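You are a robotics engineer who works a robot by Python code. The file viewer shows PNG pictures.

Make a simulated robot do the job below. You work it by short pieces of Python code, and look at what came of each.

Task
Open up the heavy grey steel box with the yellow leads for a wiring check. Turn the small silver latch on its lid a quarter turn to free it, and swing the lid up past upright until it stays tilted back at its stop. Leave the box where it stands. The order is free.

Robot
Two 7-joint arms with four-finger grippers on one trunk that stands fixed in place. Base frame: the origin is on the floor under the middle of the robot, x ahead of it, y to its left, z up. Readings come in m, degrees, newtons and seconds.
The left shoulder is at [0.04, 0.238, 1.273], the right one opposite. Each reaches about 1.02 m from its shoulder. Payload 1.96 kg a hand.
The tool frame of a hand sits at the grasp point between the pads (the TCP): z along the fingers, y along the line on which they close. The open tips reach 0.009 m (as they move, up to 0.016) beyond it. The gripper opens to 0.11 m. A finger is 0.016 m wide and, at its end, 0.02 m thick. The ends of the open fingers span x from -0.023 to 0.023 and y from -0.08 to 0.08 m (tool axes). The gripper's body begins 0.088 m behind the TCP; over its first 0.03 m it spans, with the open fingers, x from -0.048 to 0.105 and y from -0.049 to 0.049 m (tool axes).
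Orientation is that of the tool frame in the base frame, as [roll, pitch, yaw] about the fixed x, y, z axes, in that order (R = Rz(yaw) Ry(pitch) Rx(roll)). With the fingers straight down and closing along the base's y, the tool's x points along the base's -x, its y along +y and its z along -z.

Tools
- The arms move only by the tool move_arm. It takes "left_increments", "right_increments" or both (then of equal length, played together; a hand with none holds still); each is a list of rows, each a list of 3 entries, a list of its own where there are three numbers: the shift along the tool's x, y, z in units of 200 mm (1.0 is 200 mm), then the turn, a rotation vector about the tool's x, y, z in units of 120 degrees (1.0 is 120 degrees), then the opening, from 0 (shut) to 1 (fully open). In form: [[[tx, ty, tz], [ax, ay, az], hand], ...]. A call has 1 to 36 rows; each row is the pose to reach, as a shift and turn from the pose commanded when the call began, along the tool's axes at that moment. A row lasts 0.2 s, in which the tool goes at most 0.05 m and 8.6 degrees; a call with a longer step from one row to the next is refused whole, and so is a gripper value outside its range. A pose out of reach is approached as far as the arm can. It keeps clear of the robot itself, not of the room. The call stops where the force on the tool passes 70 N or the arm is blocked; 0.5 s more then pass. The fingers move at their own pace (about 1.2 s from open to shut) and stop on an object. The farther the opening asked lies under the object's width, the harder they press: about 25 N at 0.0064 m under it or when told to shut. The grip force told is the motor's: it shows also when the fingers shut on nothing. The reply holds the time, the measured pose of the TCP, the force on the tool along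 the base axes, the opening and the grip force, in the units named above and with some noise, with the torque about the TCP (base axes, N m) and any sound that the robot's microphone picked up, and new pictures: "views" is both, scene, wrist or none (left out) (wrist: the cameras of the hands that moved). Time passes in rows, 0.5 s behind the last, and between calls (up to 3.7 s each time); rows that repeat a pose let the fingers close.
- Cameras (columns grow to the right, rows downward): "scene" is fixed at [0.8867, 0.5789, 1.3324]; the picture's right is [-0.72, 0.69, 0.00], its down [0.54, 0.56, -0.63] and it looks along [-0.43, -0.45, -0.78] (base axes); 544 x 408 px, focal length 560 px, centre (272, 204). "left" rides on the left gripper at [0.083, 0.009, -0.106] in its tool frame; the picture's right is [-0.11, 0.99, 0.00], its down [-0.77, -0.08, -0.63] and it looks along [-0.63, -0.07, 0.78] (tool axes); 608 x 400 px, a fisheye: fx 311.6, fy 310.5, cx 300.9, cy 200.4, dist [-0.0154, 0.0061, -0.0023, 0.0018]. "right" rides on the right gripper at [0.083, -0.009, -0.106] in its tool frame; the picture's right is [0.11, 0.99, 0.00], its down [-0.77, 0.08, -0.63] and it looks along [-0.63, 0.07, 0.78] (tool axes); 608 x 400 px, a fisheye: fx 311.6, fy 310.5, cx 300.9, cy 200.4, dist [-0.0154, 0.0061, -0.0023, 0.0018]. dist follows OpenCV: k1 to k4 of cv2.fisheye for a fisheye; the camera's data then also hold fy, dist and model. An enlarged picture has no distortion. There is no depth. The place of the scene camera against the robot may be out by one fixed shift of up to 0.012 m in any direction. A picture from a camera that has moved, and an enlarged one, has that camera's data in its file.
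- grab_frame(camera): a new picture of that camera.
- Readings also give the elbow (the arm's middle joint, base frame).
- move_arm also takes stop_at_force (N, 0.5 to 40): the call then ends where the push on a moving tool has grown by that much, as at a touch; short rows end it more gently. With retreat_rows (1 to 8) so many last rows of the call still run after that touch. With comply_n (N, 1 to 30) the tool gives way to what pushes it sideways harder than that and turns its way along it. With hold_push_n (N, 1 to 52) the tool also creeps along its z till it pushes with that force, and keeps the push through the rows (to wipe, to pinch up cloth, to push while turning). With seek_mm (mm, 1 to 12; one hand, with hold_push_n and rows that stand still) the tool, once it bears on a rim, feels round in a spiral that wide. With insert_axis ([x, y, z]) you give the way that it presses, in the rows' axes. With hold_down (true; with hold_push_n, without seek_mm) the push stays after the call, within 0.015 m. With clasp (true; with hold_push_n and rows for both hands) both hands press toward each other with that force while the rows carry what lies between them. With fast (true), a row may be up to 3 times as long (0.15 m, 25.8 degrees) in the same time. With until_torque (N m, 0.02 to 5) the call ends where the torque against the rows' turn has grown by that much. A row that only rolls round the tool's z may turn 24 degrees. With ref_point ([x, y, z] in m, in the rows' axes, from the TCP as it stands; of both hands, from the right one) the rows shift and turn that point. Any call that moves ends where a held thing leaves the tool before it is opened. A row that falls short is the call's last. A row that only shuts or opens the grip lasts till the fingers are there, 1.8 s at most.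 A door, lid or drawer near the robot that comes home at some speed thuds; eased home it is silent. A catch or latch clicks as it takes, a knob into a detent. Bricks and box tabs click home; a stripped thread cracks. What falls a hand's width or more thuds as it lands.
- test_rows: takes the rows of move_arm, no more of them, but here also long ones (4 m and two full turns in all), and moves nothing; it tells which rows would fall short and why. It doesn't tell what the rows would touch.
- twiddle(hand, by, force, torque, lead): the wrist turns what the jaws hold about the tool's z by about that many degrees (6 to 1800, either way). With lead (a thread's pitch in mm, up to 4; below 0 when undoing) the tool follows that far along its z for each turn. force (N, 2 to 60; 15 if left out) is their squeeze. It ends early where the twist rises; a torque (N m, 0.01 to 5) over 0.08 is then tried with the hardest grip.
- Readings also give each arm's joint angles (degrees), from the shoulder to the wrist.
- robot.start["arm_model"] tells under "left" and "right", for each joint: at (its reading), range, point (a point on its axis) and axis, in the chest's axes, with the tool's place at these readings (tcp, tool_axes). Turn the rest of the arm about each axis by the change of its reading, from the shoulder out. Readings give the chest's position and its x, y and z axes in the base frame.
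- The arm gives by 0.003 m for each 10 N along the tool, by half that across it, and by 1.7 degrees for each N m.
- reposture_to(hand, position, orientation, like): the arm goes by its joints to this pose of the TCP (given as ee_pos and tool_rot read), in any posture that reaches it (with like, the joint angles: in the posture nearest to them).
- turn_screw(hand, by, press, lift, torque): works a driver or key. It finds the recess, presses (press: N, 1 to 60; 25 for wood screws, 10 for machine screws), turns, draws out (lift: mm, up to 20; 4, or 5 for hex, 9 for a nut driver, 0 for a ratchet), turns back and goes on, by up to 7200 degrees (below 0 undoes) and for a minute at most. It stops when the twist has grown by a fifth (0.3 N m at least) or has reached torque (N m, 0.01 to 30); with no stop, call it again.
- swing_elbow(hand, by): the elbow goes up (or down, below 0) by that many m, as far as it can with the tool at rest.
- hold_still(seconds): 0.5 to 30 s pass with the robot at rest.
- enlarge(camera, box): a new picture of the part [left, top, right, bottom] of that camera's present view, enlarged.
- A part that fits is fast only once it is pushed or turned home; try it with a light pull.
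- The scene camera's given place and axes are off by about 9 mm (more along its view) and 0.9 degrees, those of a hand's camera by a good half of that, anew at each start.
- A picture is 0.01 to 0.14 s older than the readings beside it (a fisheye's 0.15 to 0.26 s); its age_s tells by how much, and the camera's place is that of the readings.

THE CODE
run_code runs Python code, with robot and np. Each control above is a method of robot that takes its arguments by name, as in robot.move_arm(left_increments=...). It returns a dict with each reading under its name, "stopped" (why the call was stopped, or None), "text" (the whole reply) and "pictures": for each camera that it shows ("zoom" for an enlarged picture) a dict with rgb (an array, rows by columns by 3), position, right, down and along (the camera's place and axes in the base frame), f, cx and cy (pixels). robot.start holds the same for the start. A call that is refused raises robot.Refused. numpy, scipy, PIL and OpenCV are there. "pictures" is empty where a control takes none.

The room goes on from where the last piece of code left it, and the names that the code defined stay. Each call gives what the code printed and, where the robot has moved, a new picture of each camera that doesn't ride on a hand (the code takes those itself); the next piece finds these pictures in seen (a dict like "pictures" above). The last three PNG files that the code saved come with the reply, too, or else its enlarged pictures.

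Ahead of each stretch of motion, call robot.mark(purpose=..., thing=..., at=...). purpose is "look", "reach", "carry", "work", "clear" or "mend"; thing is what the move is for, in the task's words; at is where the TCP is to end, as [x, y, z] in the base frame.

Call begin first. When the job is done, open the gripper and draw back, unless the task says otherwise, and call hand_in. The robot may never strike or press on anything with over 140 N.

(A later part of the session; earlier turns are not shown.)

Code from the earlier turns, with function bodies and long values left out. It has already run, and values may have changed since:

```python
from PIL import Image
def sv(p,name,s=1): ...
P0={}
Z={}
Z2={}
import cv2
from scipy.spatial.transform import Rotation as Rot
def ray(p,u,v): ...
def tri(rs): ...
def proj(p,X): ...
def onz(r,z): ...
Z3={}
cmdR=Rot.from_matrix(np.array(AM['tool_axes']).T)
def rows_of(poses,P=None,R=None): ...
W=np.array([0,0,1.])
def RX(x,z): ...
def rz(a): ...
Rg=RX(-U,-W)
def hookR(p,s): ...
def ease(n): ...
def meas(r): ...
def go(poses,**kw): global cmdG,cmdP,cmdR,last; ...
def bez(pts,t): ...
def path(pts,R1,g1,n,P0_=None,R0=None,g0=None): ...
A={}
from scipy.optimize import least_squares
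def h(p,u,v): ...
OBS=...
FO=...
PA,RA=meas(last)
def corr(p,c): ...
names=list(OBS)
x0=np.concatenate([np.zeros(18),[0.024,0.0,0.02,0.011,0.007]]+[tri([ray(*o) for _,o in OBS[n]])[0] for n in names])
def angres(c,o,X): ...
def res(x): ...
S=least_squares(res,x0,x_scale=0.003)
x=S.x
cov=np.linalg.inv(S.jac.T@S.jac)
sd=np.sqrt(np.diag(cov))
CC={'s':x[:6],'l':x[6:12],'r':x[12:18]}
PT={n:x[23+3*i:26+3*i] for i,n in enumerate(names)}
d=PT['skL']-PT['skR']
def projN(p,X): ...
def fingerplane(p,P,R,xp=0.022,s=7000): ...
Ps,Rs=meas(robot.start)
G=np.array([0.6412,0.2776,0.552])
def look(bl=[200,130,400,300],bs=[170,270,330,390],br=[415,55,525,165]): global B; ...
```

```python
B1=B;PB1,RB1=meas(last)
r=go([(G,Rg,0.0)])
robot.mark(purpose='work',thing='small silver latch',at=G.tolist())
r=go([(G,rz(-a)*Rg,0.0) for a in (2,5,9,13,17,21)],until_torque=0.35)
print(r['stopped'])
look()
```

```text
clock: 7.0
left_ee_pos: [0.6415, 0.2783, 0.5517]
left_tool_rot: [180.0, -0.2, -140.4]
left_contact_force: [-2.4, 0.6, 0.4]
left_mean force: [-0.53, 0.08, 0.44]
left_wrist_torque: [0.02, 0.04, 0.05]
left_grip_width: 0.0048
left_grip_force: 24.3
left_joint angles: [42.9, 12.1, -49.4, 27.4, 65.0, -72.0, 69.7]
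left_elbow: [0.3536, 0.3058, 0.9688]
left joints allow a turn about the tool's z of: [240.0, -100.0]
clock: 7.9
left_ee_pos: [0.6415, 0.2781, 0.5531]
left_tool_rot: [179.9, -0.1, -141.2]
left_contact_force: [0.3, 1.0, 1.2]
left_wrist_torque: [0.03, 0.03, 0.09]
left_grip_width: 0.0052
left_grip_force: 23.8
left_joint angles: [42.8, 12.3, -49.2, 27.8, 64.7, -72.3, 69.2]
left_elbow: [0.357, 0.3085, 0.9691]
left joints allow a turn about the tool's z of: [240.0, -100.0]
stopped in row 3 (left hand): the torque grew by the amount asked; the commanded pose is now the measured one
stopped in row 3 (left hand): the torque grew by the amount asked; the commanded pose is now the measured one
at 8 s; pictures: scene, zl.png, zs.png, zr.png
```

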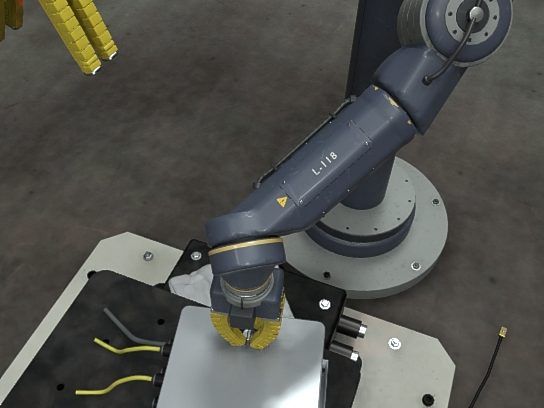

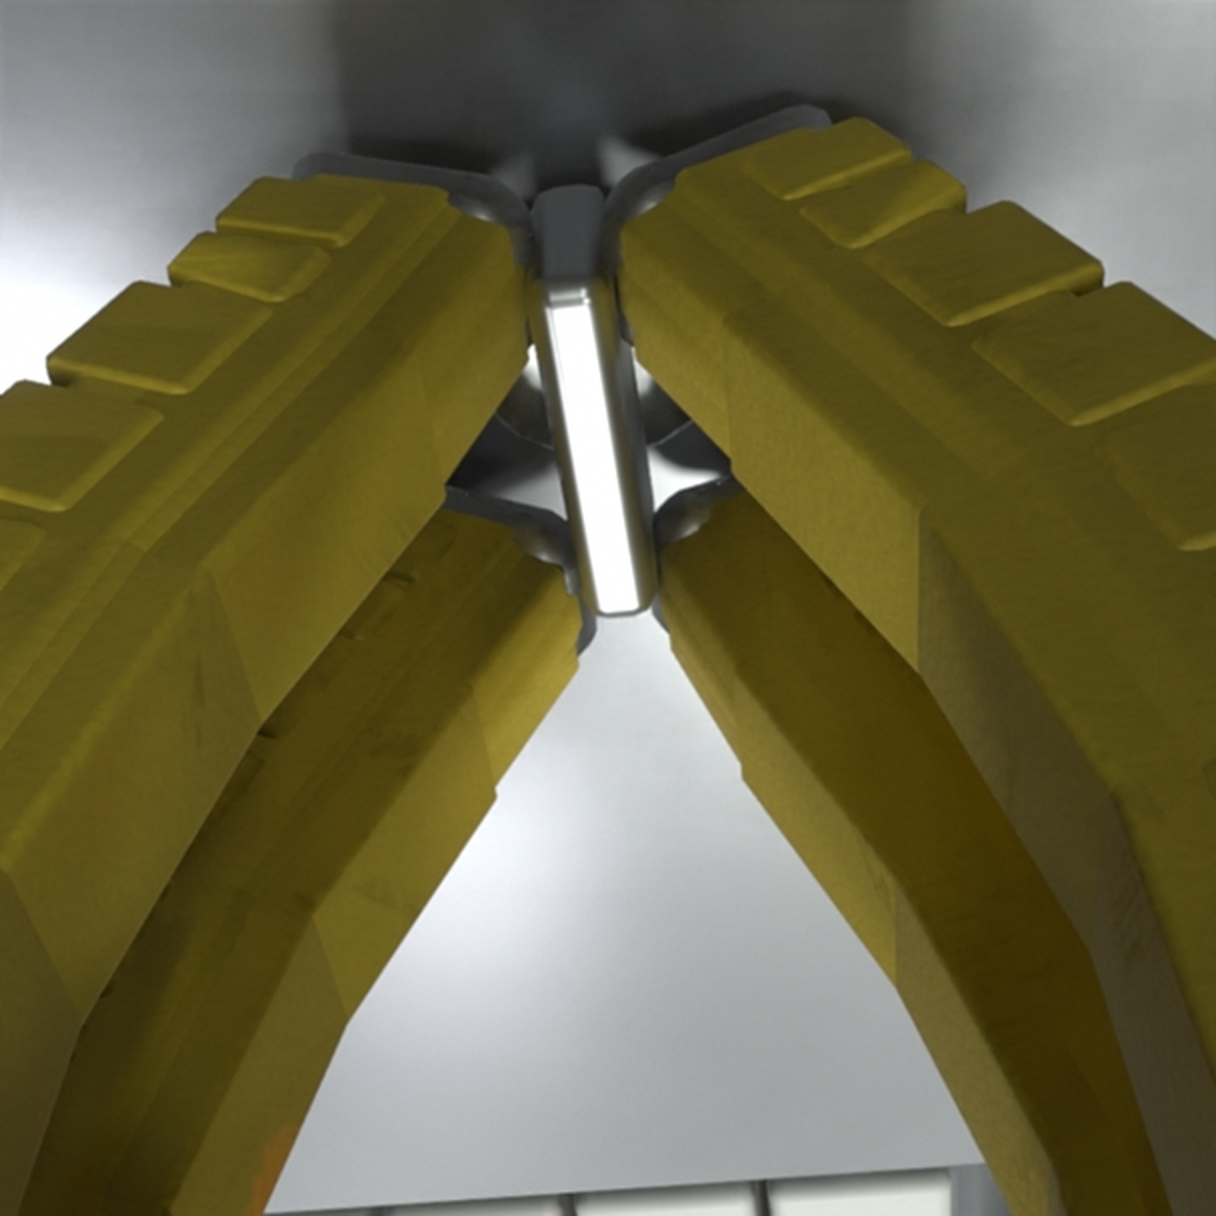

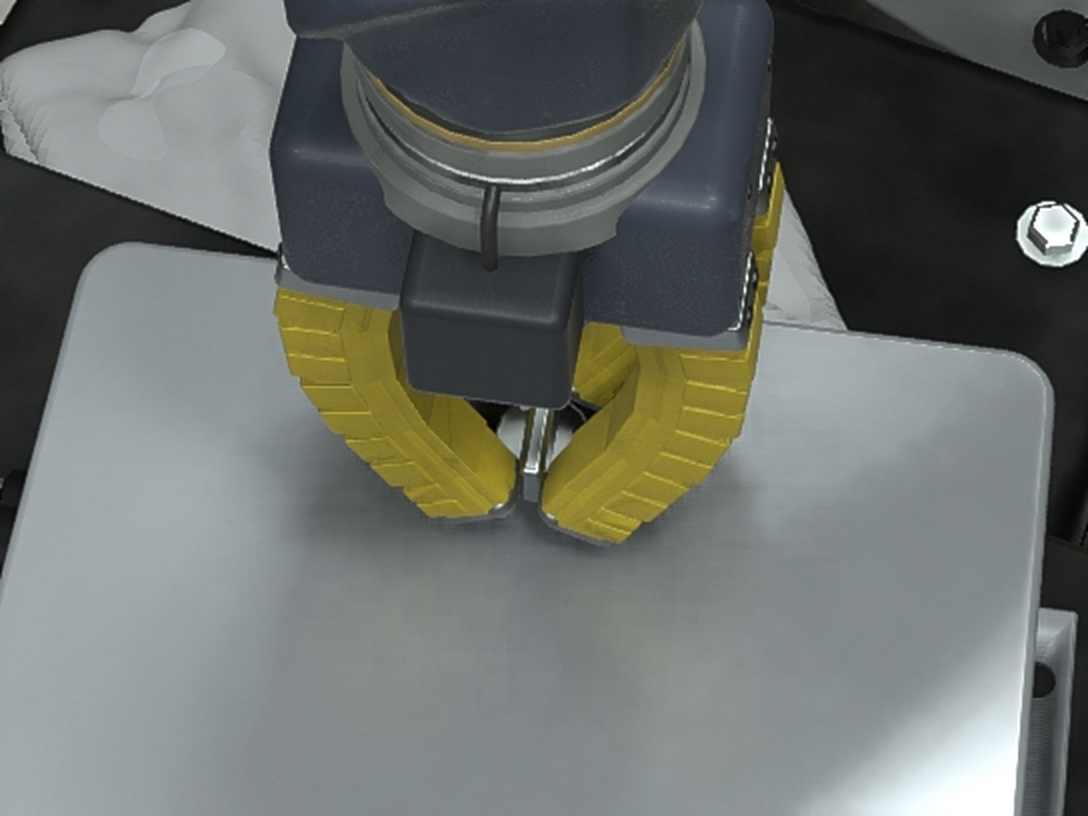

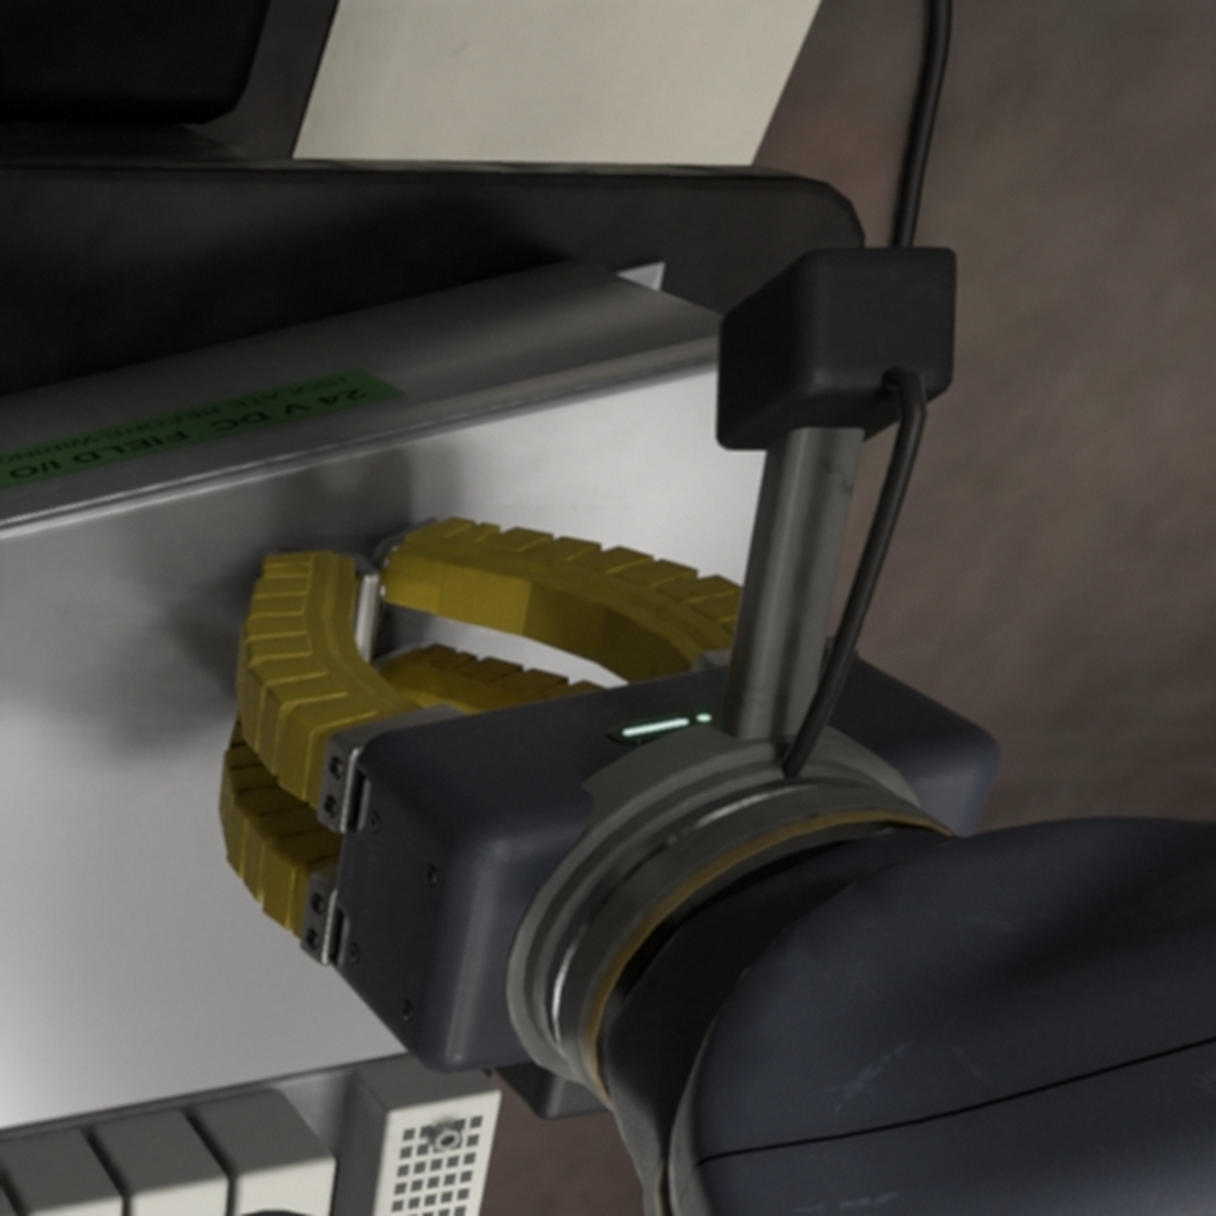

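```python
angs=[2,6,12,19,26,33,40,47,54,61,68,75,81,85,88,90]
r=go([(G,rz(a)*Rg,0.0) for a in angs],until_torque=0.35)
look()
```

```text
clock: 11.7
left_ee_pos: [0.6396, 0.2795, 0.5514]
left_tool_rot: [179.8, -0.1, -51.0]
left_contact_force: [-9.4, 1.3, 6.8]
left_wrist_torque: [0.0, 0.02, -0.05]
left_grip_width: 0.0068
left_grip_force: 23.9
left_joint angles: [41.3, 11.4, -41.6, 28.4, 59.1, -74.0, 158.3]
left_elbow: [0.3467, 0.3027, 0.9616]
left joints allow a turn about the tool's z of: [330.0, -10.0]
at 12 s; pictures: scene, zl.png, zs.png, zr.png
```

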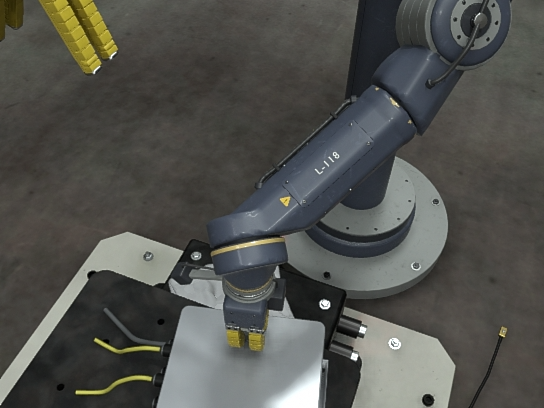

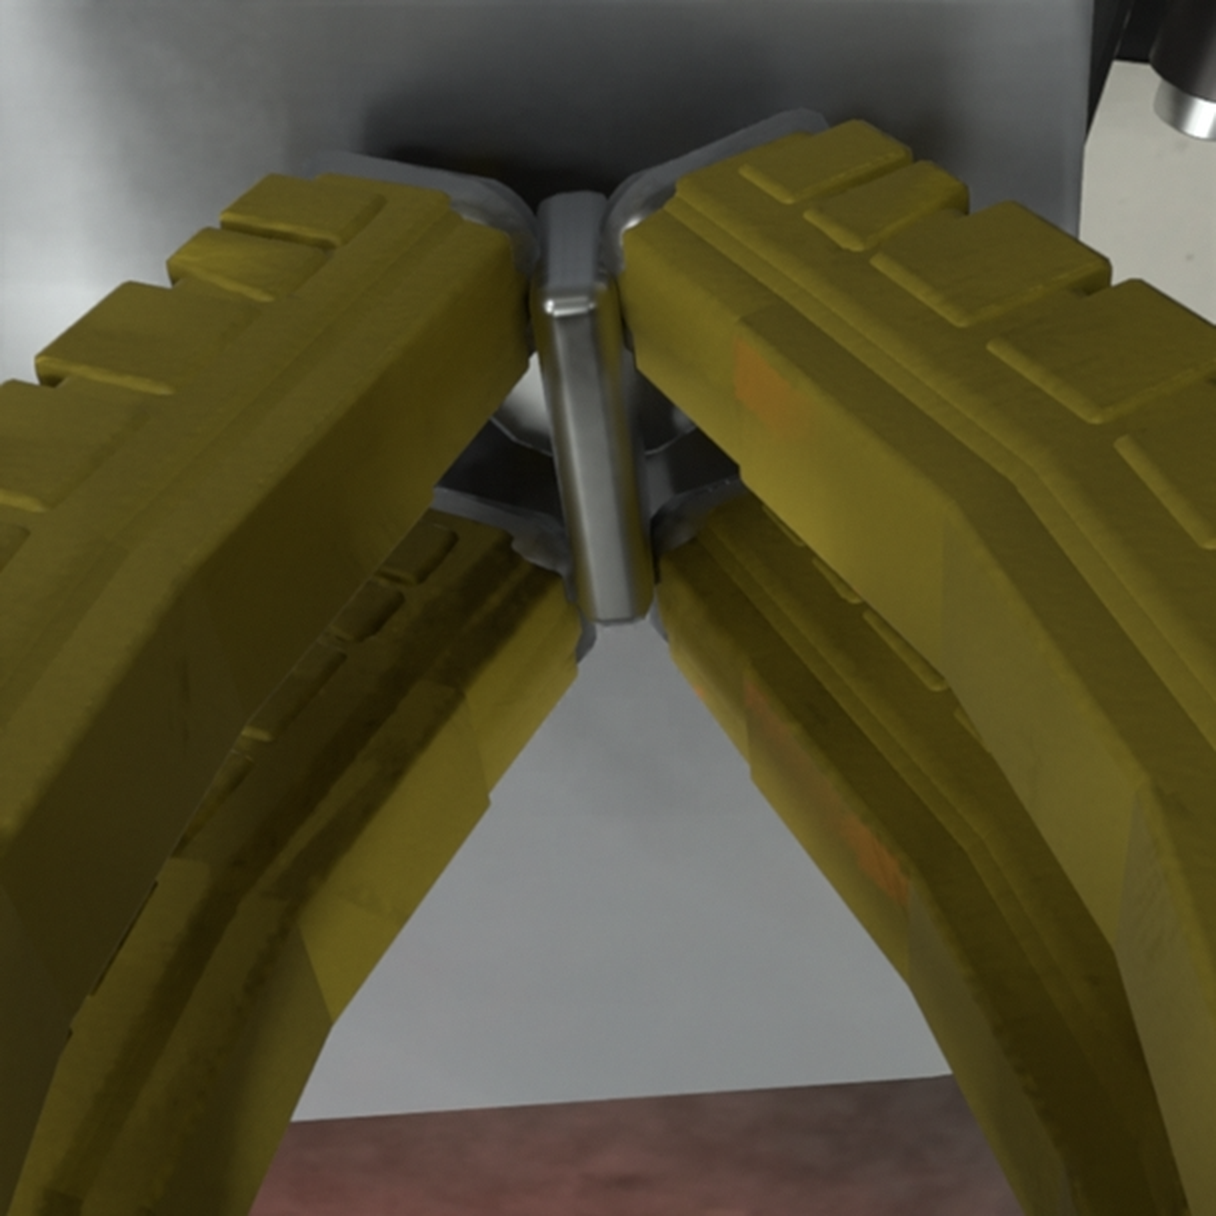

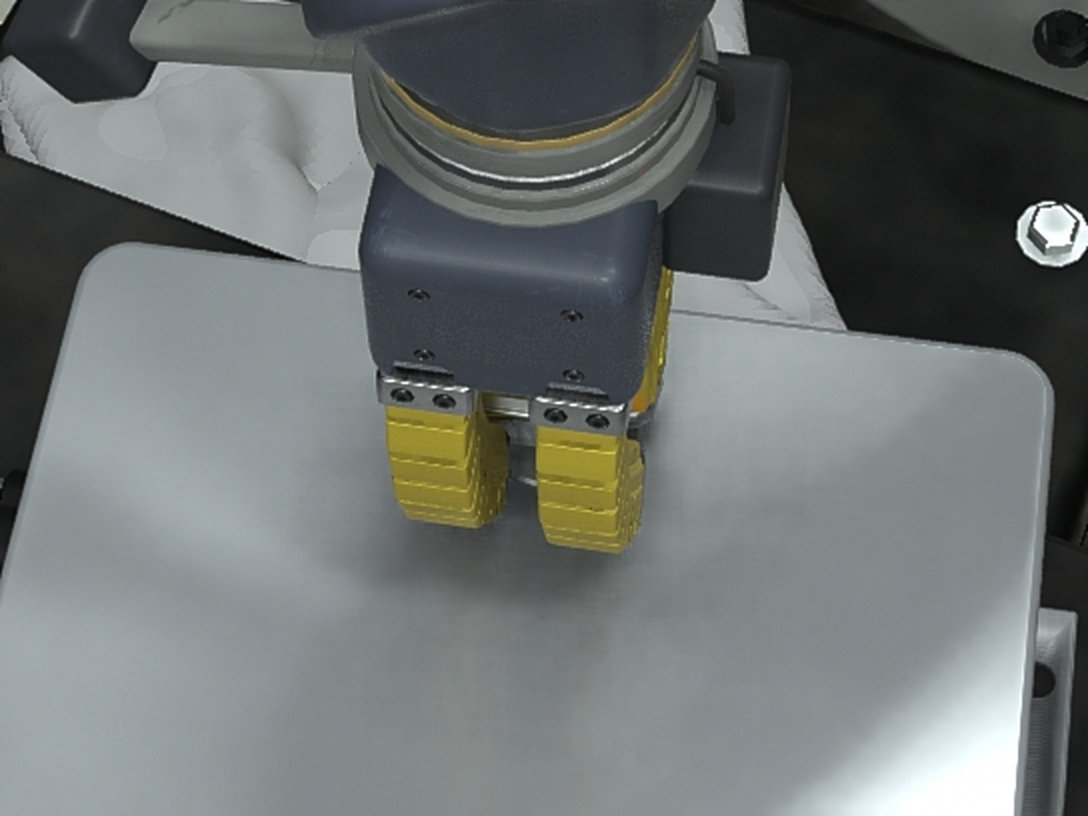

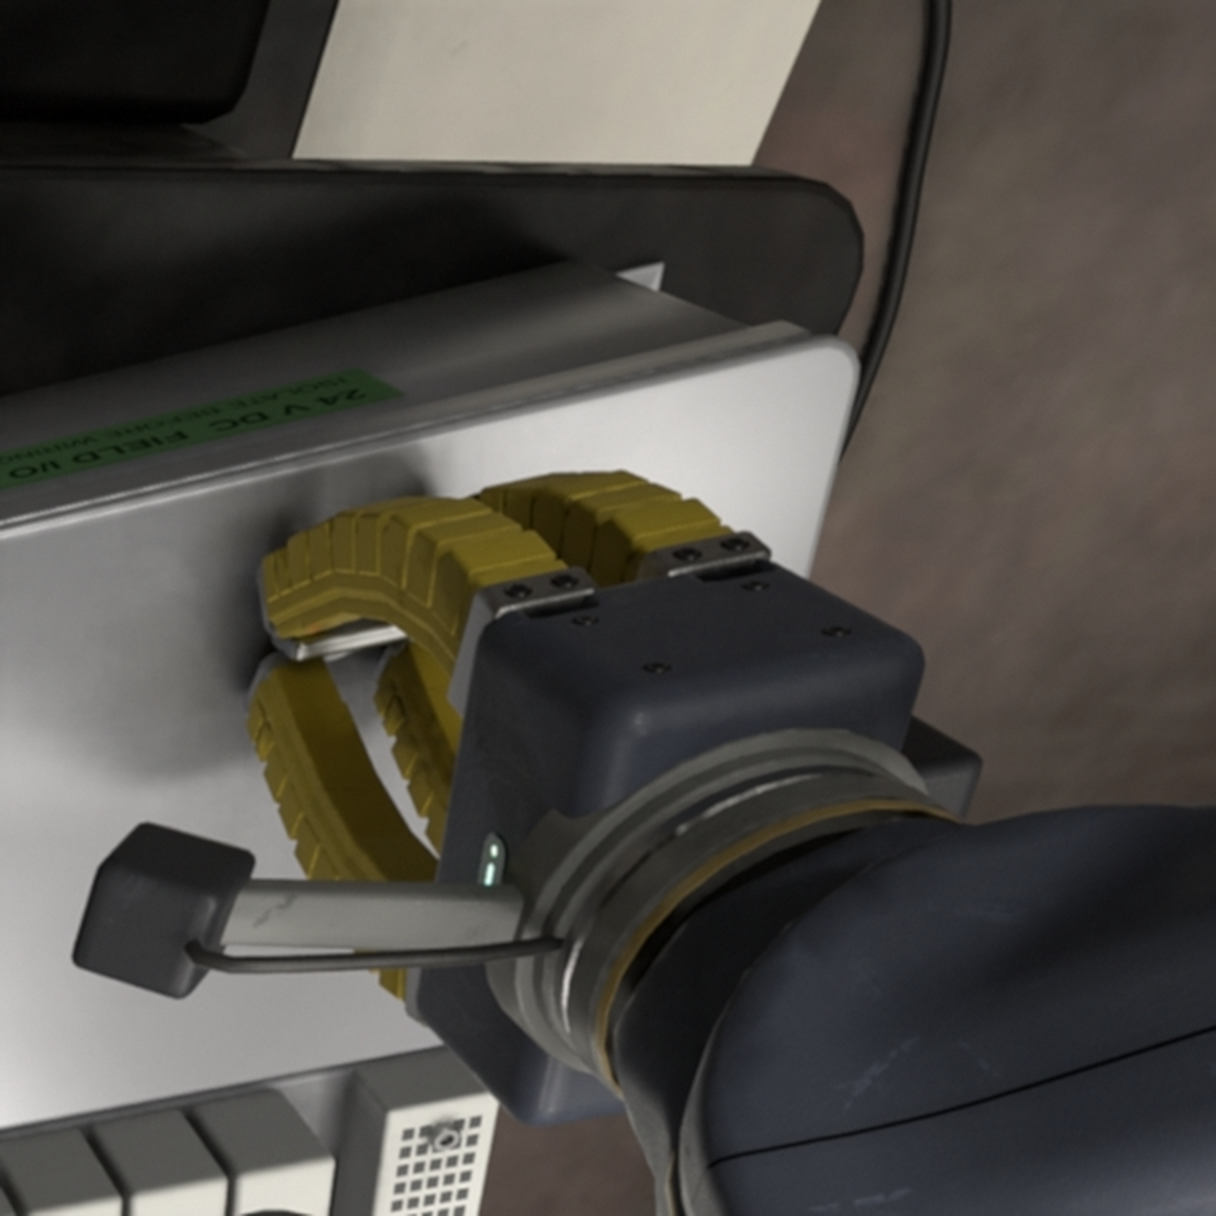

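```python
yaw=np.radians(39.8)
U=np.array([np.cos(yaw),np.sin(yaw),0]);V=np.array([-np.sin(yaw),np.cos(yaw),0])
O=np.array([0.6411,0.2773,0])
def bx(X): return np.array([(X-O)@U,(X-O)@V,X[2]])
def wd(u,v,z): return O+u*U+v*V+z*W
def cr(c,o): return ray(corr(o[0],CC[c]),o[1],o[2])
for n in PT: print(n,bx(PT[n]))
for z in (0.53,0.535):
    print('hinge outer',bx(onz(cr('l',h(Z3['c'],520,878)),z)),'lid far edge',bx(onz(cr('l',h(Z3['c'],720,768)),z)),'left edge',bx(onz(cr('l',h(Z3['c'],700,410)),z)))
for v in (0.06,0.075):
  for p in (30,35,40,45,50):
    poses=[(G+[0,0,0.015],cmdR,.36),(wd(-0.035,v*0.7,0.57),hookR(65,-1),.36),(wd(-0.035,v,0.533),hookR(p,-1),.36),(wd(-0.027,v,0.533),hookR(p,-1),.36)]
    for th,pp in [(15,p),(30,p),(60,max(p,50)),(90,65),(105,72),(120,75)]:
        poses.append((wd(0.133-0.16*np.cos(np.radians(th)),v,0.532+0.16*np.sin(np.radians(th))),hookR(pp,-1),.36))
    print(v,p,robot.test_rows(left_increments=rows_of(poses))['text'])
```

```text
wn [-0.0146  0.0001  0.5555]
wf [ 0.0146 -0.0001  0.5557]
disc [-0.0001 -0.      0.5406]
hA [-0.0596 -0.17    0.4248]
hB [-0.0617 -0.0725  0.4237]
grey [-0.0667 -0.27    0.4331]
yel [-0.01   -0.2698  0.4301]
yel2 [ 0.0817 -0.2695  0.4303]
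fl [-0.0275  0.1274  0.4248]
skL [-0.0395  0.101   0.5215]
skR [-0.039  -0.1009  0.5232]
skLt [-0.0394  0.1014  0.5321]
skRt [-0.0391 -0.1011  0.5334]
lab [-0.0343 -0.0694  0.4992]
lab2 [-0.0344  0.0295  0.4999]
hinge outer [0.1397 0.0589 0.53  ] lid far edge [0.1374 0.0879 0.53  ] left edge [0.0992 0.1096 0.53  ]
hinge outer [0.1376 0.0614 0.535 ] lid far edge [0.1353 0.0901 0.535 ] left edge [0.0976 0.1116 0.535 ]
0.06 30 left hand would fall short: row 3, 4, 5, 10 (row 3: the arm would meet the robot's body; short by 0.01 m and 9.0 degrees; no clear posture reaches the last pose from here)
0.06 35 left hand would fall short: row 3, 4, 10 (row 3: the arm would meet the robot's body; short by 0.005 m and 4.0 degrees; no clear posture reaches the last pose from here)
0.06 40 left hand would fall short: row 10 (row 10: the arm is stretched; short by 0.013 m and 1.0 degrees; no clear posture reaches the last pose from here)
0.06 45 left hand would fall short: row 10 (row 10: the arm is stretched; short by 0.013 m and 1.0 degrees; no clear posture reaches the last pose from here)
0.06 50 left hand would fall short: row 10 (row 10: the arm is stretched; short by 0.013 m and 1.0 degrees; no clear posture reaches the last pose from here)
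0.075 30 left hand would fall short: row 3, 4, 5, 10 (row 3: joint 7 at its end (1 is at the shoulder); short by 0.01 m and 8.0 degrees; no clear posture reaches the last pose from here)
0.075 35 left hand would fall short: row 3, 4, 10 (row 3: joint 7 at its end (1 is at the shoulder); short by 0.004 m and 3.0 degrees; no clear posture reaches the last pose from here)
0.075 40 left hand would fall short: row 10 (row 10: the arm is stretched; short by 0.008 m and 1.0 degrees; no clear posture reaches the last pose from here)
0.075 45 left hand would fall short: row 10 (row 10: the arm is stretched; short by 0.008 m and 1.0 degrees; no clear posture reaches the last pose from here)
0.075 50 left hand would fall short: row 10 (row 10: the arm is stretched; short by 0.008 m and 1.0 degrees; no clear posture reaches the last pose from here)
at 12 s; pictures: scene
```

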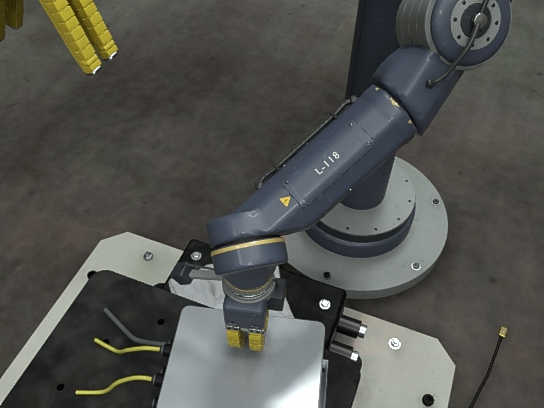

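```python
F40=np.array([(27,-80),(28,-56),(27.5,-40),(26.5,-27),(23.7,-10),(21,4),(21,6),(23,9),(37,12.5),(40,8),(44,-7),(48,-30),(51,-55),(50,-80)],float)
def finger(wmm):
    F=F40.copy();dy=(wmm-41)/2
    t=np.clip((F[:,1]+85)/90,0,None)**1.6
    a=dy/90*1.6*np.clip((F[:,1]+85)/90,0,None)**0.6
    F[:,1]-=(F[:,0]-30)*a*0.7;F[:,0]+=dy*t
    D=np.concatenate([np.linspace(a_,b_,8,endpoint=False) for a_,b_ in zip(F,F[1:])])
    return D/1000
def fpts(P,R,g):
    F=finger(g*110+2);out=[]
    for s in(1,-1):
        out.append(np.concatenate([np.c_[np.full(len(F),x),s*F[:,0],F[:,1]] for x in(-.023,-.015,-.007,.007,.015,.023)]))
    res=[]
    for o in out:
        X=P+R.apply(o);res.append(np.c_[(X-O)@U,(X-O)@V,X[:,2]])
    return res
def dbox(X,lo,hi):
    d=np.maximum(np.array(lo)-X,X-np.array(hi));return (np.linalg.norm(np.maximum(d,0),axis=1)+np.minimum(d.max(1),0)).min()
VV=0.065
T2=wd(-0.036,VV,0.535)
pp=path([wd(0,0,0.585),wd(-0.02,VV,0.585),wd(-0.038,VV,0.555),T2],hookR(44,-1),0.4,12,g0=0.3)
for P,R,g in pp:
    X=np.concatenate(fpts(P,R,g))
    print(bx(P),round(g,2),'lid %.4f wing %.4f wall %.4f'%(dbox(X,[-.0393,-.112,.522],[.135,.112,.537]),dbox(X,[-.003,-.016,.537],[.003,.016,.556]),dbox(X,[-.0344,-.108,.42],[.13,.108,.53])))
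print(robot.test_rows(left_increments=rows_of(pp))['text'])
```

```text
[0.0002 0.0003 0.5542] 0.3 lid 0.0040 wing 0.0146 wall 0.0110
[-0.0003  0.0017  0.56  ] 0.31 lid 0.0084 wing 0.0152 wall 0.0154
[-0.0022  0.0069  0.5671] 0.31 lid 0.0135 wing 0.0160 wall 0.0205
[-0.0061  0.0171  0.573 ] 0.32 lid 0.0165 wing 0.0183 wall 0.0238
[-0.012   0.0308  0.575 ] 0.34 lid 0.0158 wing 0.0189 wall 0.0239
[-0.0192  0.0447  0.5723] 0.35 lid 0.0128 wing 0.0179 wall 0.0214
[-0.0262  0.0554  0.5654] 0.36 lid 0.0088 wing 0.0208 wall 0.0173
[-0.0316  0.0617  0.5564] 0.38 lid 0.0071 wing 0.0239 wall 0.0131
[-0.0348  0.0643  0.5475] 0.39 lid 0.0089 wing 0.0254 wall 0.0138
[-0.036   0.0649  0.5406] 0.39 lid 0.0096 wing 0.0259 wall 0.0139
[-0.0361  0.065   0.5364] 0.4 lid 0.0110 wing 0.0260 wall 0.0132
[-0.036  0.065  0.535] 0.4 lid 0.0101 wing 0.0260 wall 0.0128
every row is in reach
at 12 s; pictures: scene
```

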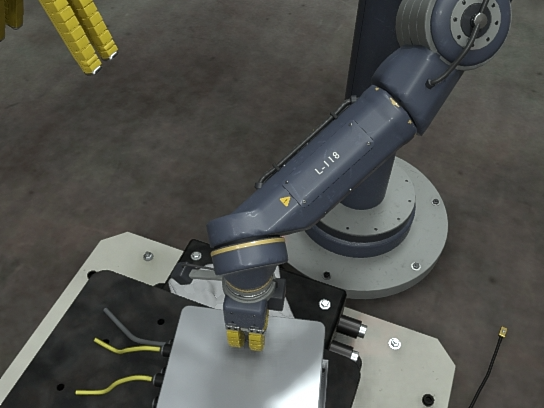

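```python
robot.mark(purpose='clear',thing='small silver latch',at=G.tolist())
r=go([(G,cmdR,0.3)])
robot.mark(purpose='reach',thing='lid',at=wd(-0.024,VV,0.535).tolist())
r=go(pp)
look(bl=[180,100,420,300],bs=[210,250,370,370],br=[425,35,535,145])
```

```text
clock: 13.2
left_ee_pos: [0.6398, 0.2786, 0.5529]
left_tool_rot: [179.8, -0.1, -51.1]
left_contact_force: [0.2, -0.7, -0.4]
left_mean force: [-0.25, 0.29, 0.82]
left_wrist_torque: [0.02, 0.0, 0.0]
left_grip_width: 0.0344
left_grip_force: 3.9
left_joint angles: [41.0, 11.7, -41.6, 29.4, 59.1, -74.5, 158.9]
left_elbow: [0.3466, 0.3082, 0.9571]
left joints allow a turn about the tool's z of: [330.0, -10.0]
clock: 16.1
left_ee_pos: [0.5706, 0.3042, 0.5341]
left_tool_rot: [-134.2, -0.2, -50.4]
left_contact_force: [0.1, 0.7, -0.1]
left_wrist_torque: [0.02, 0.03, -0.02]
left_grip_width: 0.0444
left_grip_force: 3.1
left_joint angles: [8.0, -2.4, -1.9, 62.2, -34.6, -49.9, 172.5]
left_elbow: [0.135, 0.2183, 0.8397]
left joints allow a turn about the tool's z of: [360.0, -10.0]
at 16 s; pictures: scene, zl.png, zs.png, zr.png
```

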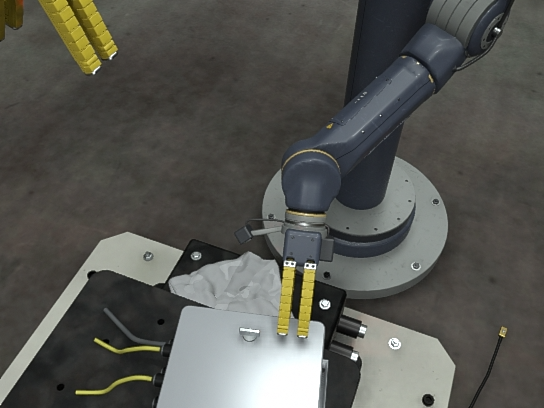

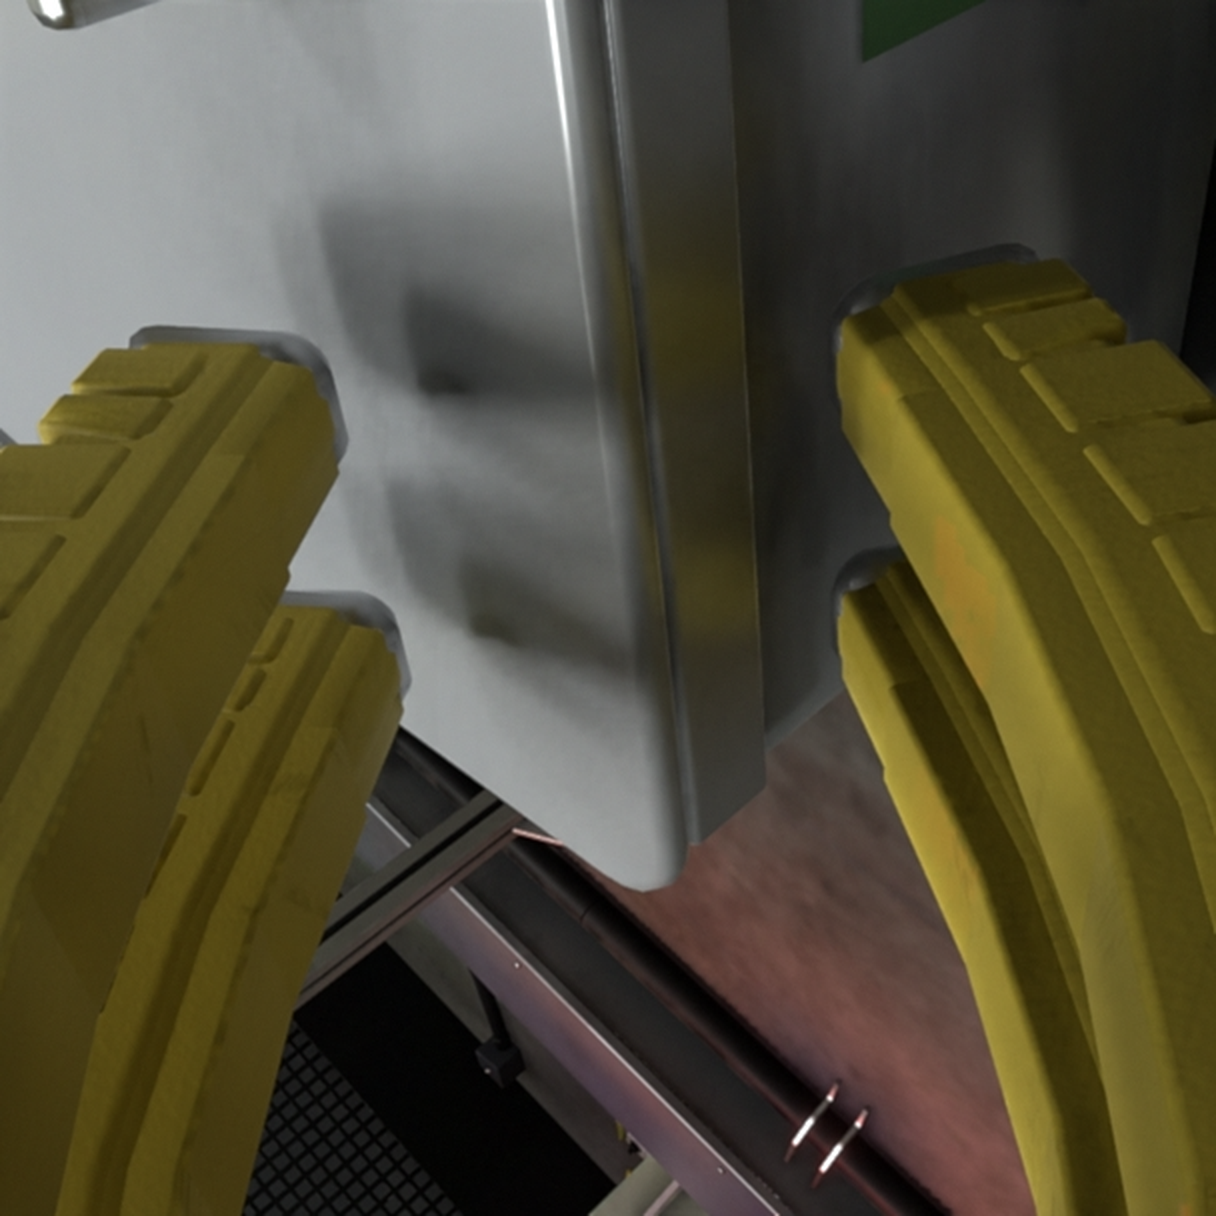

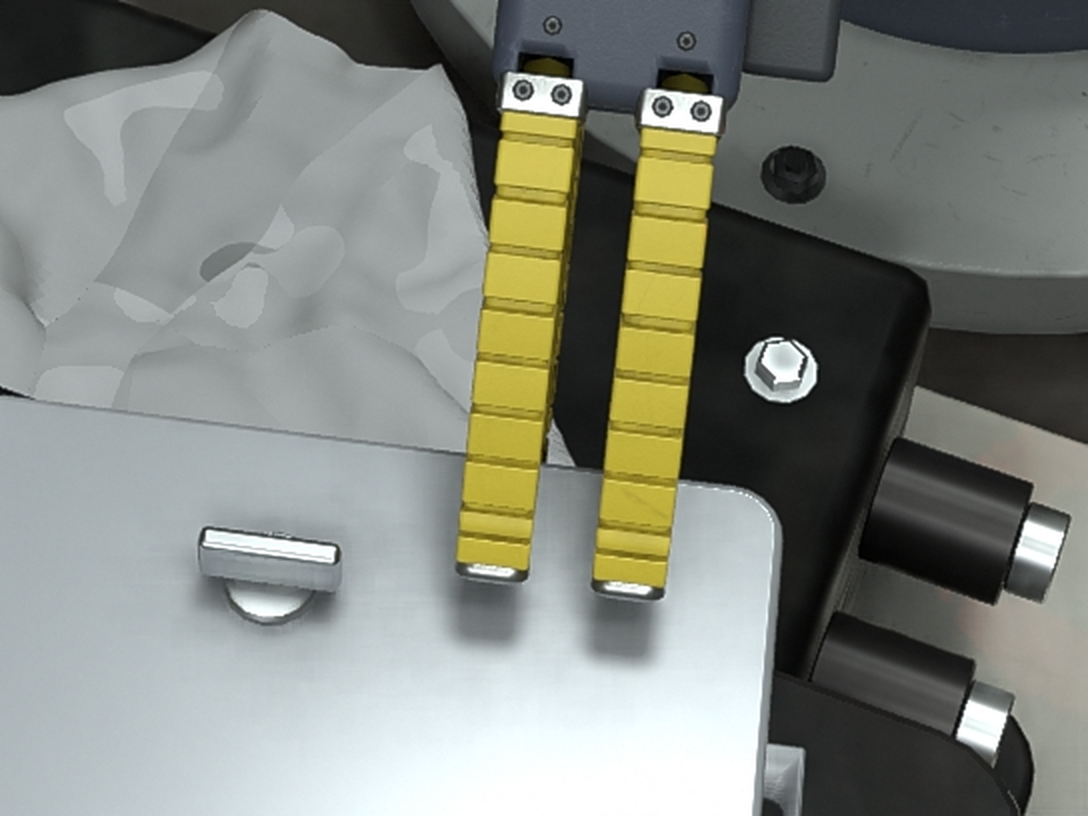

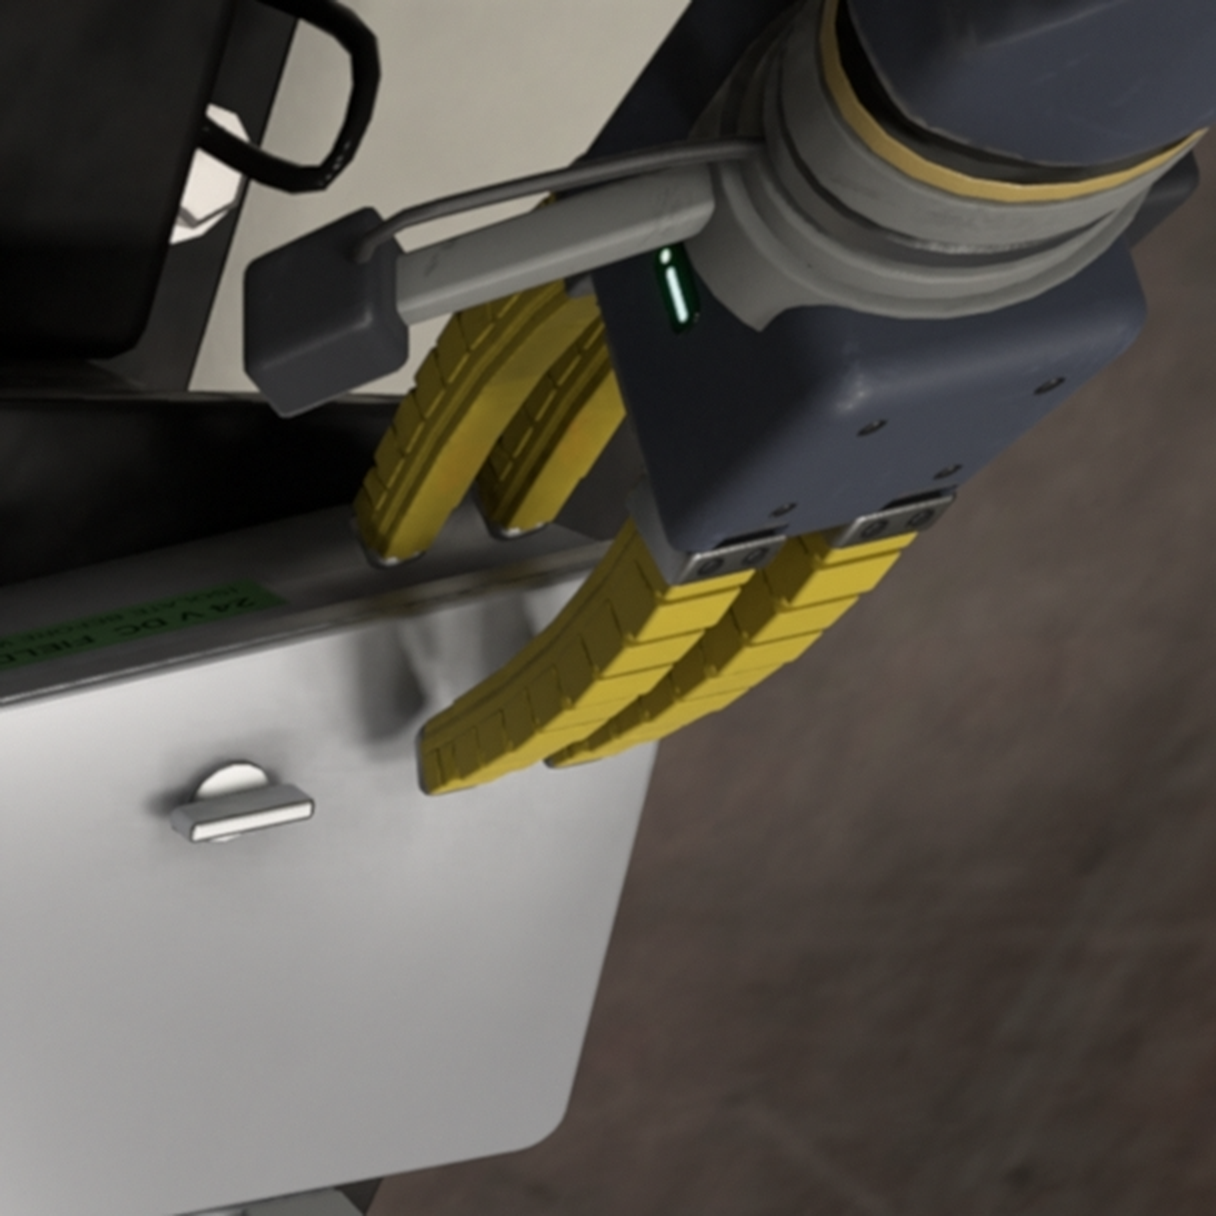

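```python
B2=B
q=corr(B['zl'],CC['l'])
for n,px in [('skL',(766,783)),('skLt',(697,842)),('lab2',(863,62))]:
    print(n,proj(q,PT[n])*2+.5,px)
    X,e=tri([cr(c,o) for c,o in OBS[n]]+[cr('l',h(B['zl'],*px))]);print(bx(X),e)
X,e=tri([cr('l',h(B['zl'],893,286)),cr('r',h(B['zr'],371,556))]);print('lower tip',bx(X),e)
X,e=tri([cr('l',h(B['zl'],135,330)),cr('r',h(B['zr'],425,793)),cr('s',h(B['zs'],458,574))]);print('upper tip outer',bx(X),e)
Pm,Rm=meas(last)
for f in fpts(Pm,Rm,0.385): print(f[f[:,0].argmax()],f[f[:,2].argmin()])
```

```text
skL [738.9859 765.6602] (766, 783)
[-0.0401  0.1016  0.5209] [0.0013 0.0007 0.0007 0.0026]
skLt [671.6026 822.4556] (697, 842)
[-0.0397  0.1029  0.5304] [0.0013 0.0009 0.0022]
lab2 [821.9536  36.0966] (863, 62)
[-0.0336  0.0317  0.4949] [0.0009 0.0017 0.002 ]
lower tip [-0.0423  0.0502  0.4994] [0.0013 0.0013]
upper tip outer [0.0013 0.0433 0.5552] [0.0018 0.001  0.0012]
[-0.0476  0.0887  0.5099] [-0.0551  0.0887  0.4975]
[-0.0009  0.0887  0.5533] [-0.013   0.0888  0.5454]
at 16 s; pictures: none, as the robot has not moved
```

```python
for n,px in [('skL',(766,783)),('skLt',(697,842)),('lab2',(863,62))]: OBS[n].append(('l',h(B2['zl'],*px)))
S=least_squares(res,x,x_scale=0.003);x=S.x
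CC={'s':x[:6],'l':x[6:12],'r':x[12:18]}
print(S.cost,CC,x[18:23])
PT={n:x[23+3*i:26+3*i] for i,n in enumerate(names)}
for n in PT: print(n,bx(PT[n]))
X,e=tri([cr('l',h(B['zl'],135,330)),cr('r',h(B['zr'],425,793)),cr('s',h(B['zs'],458,574))]);print('upper tip outer',bx(X),e,Rm.inv().apply(X-Pm))
zt=PT['disc'][2]-0.0035
for z in (zt-0.005,zt):
    print('hinge outer',bx(onz(cr('l',h(Z3['c'],520,878)),z)),'lid far edge',bx(onz(cr('l',h(Z3['c'],720,768)),z)),bx(onz(cr('r',h(B['zr'],420,1172)),z)))
Image.fromarray(fingerplane(B['zl'],Pm,Rm)).save('f1.png')
```

```text
15.223492362083679 {'s': array([-0.001 , -0.0007,  0.01  ,  0.0057,  0.0025, -0.0128]), 'l': array([ 0.0006, -0.0001,  0.0027, -0.0119,  0.0013, -0.0041]), 'r': array([-0.0012, -0.0028, -0.0019,  0.0035,  0.0002, -0.0025])} [ 0.0241 -0.0061  0.0215  0.0088  0.0061]
wn [-0.0156  0.0002  0.5521]
wf [0.0137 0.     0.5524]
disc [-0.0011  0.0001  0.5372]
hA [-0.0608 -0.1708  0.4207]
hB [-0.063  -0.0728  0.4197]
grey [-0.068  -0.2712  0.4291]
yel [-0.011 -0.271  0.426]
yel2 [ 0.0811 -0.2706  0.4263]
fl [-0.0287  0.1279  0.4214]
skL [-0.0407  0.1014  0.5184]
skR [-0.0401 -0.1014  0.5196]
skLt [-0.0407  0.1014  0.5295]
skRt [-0.0402 -0.1015  0.5299]
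lab [-0.0354 -0.0696  0.4954]
lab2 [-0.0357  0.0302  0.4962]
upper tip outer [0.0008 0.0425 0.5534] [0.0002 0.0001 0.0001] [ 0.0232 -0.0402  0.0138]
hinge outer [0.1379 0.0602 0.5287] lid far edge [0.1356 0.0891 0.5287] [0.1371 0.0752 0.5287]
hinge outer [0.1358 0.0628 0.5337] lid far edge [0.1335 0.0913 0.5337] [0.1335 0.0722 0.5337]
at 16 s; pictures: f1.png
```

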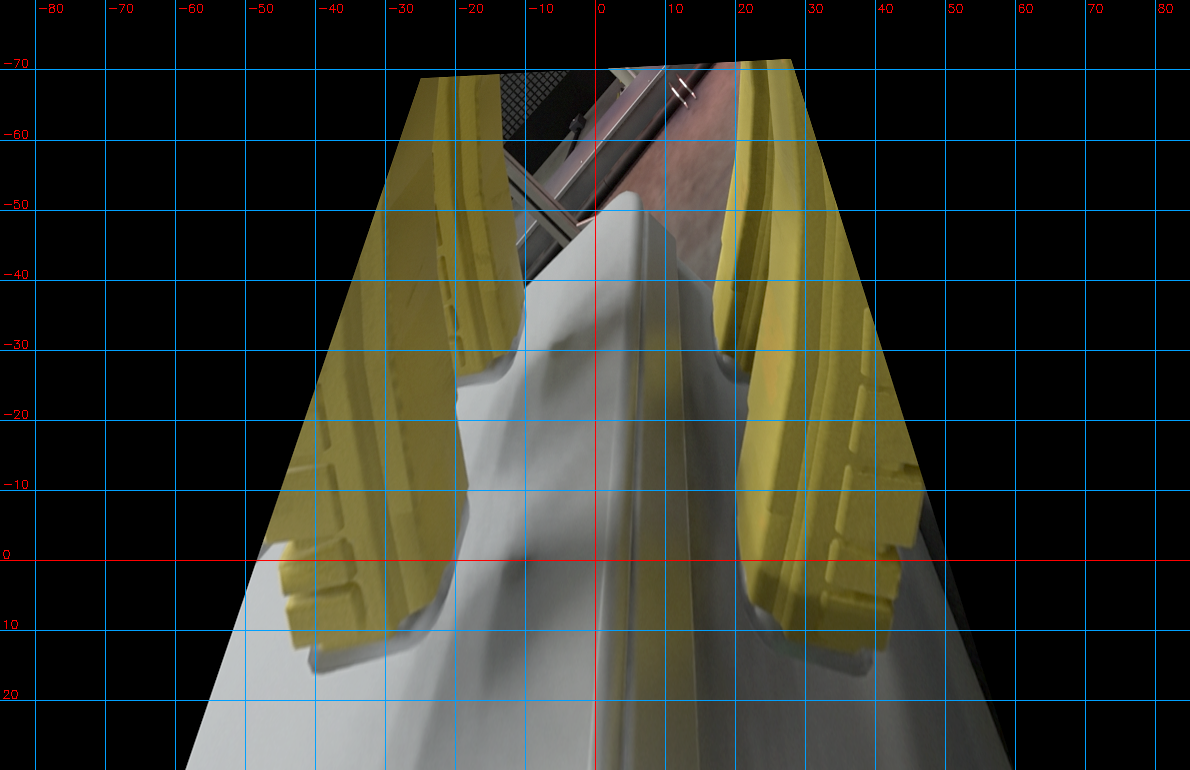

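```python
F40[:,1]+=3.8
R44=hookR(44,-1)
r=go([(wd(u,VV,0.5345),R44,0.4) for u in (-0.033,-0.030,-0.028,-0.0268,-0.0256,-0.0244,-0.0232)],stop_at_force=3)
print(bx(meas(r)[0]))
look(bl=[180,100,420,300],bs=[210,250,370,370],br=[435,60,495,120])
```

```text
clock: 17.7
left_ee_pos: [0.579, 0.3087, 0.5335]
left_tool_rot: [-134.2, -0.2, -50.4]
left_contact_force: [0.2, 0.0, 0.2]
left_wrist_torque: [-0.01, 0.04, 0.01]
left_grip_width: 0.0444
left_grip_force: 3.7
left_joint angles: [9.2, -5.9, 6.2, 60.8, -39.2, -44.9, 166.1]
left_elbow: [0.1462, 0.1945, 0.8421]
left joints allow a turn about the tool's z of: [360.0, -10.0]
stopped in row 6 (left hand): the force on the tool changed by as much as was asked; the commanded pose now lies on the row's line, as far along as the tool got
[-0.0276  0.0639  0.5335]
at 18 s; pictures: scene, zl.png, zs.png, zr.png
```

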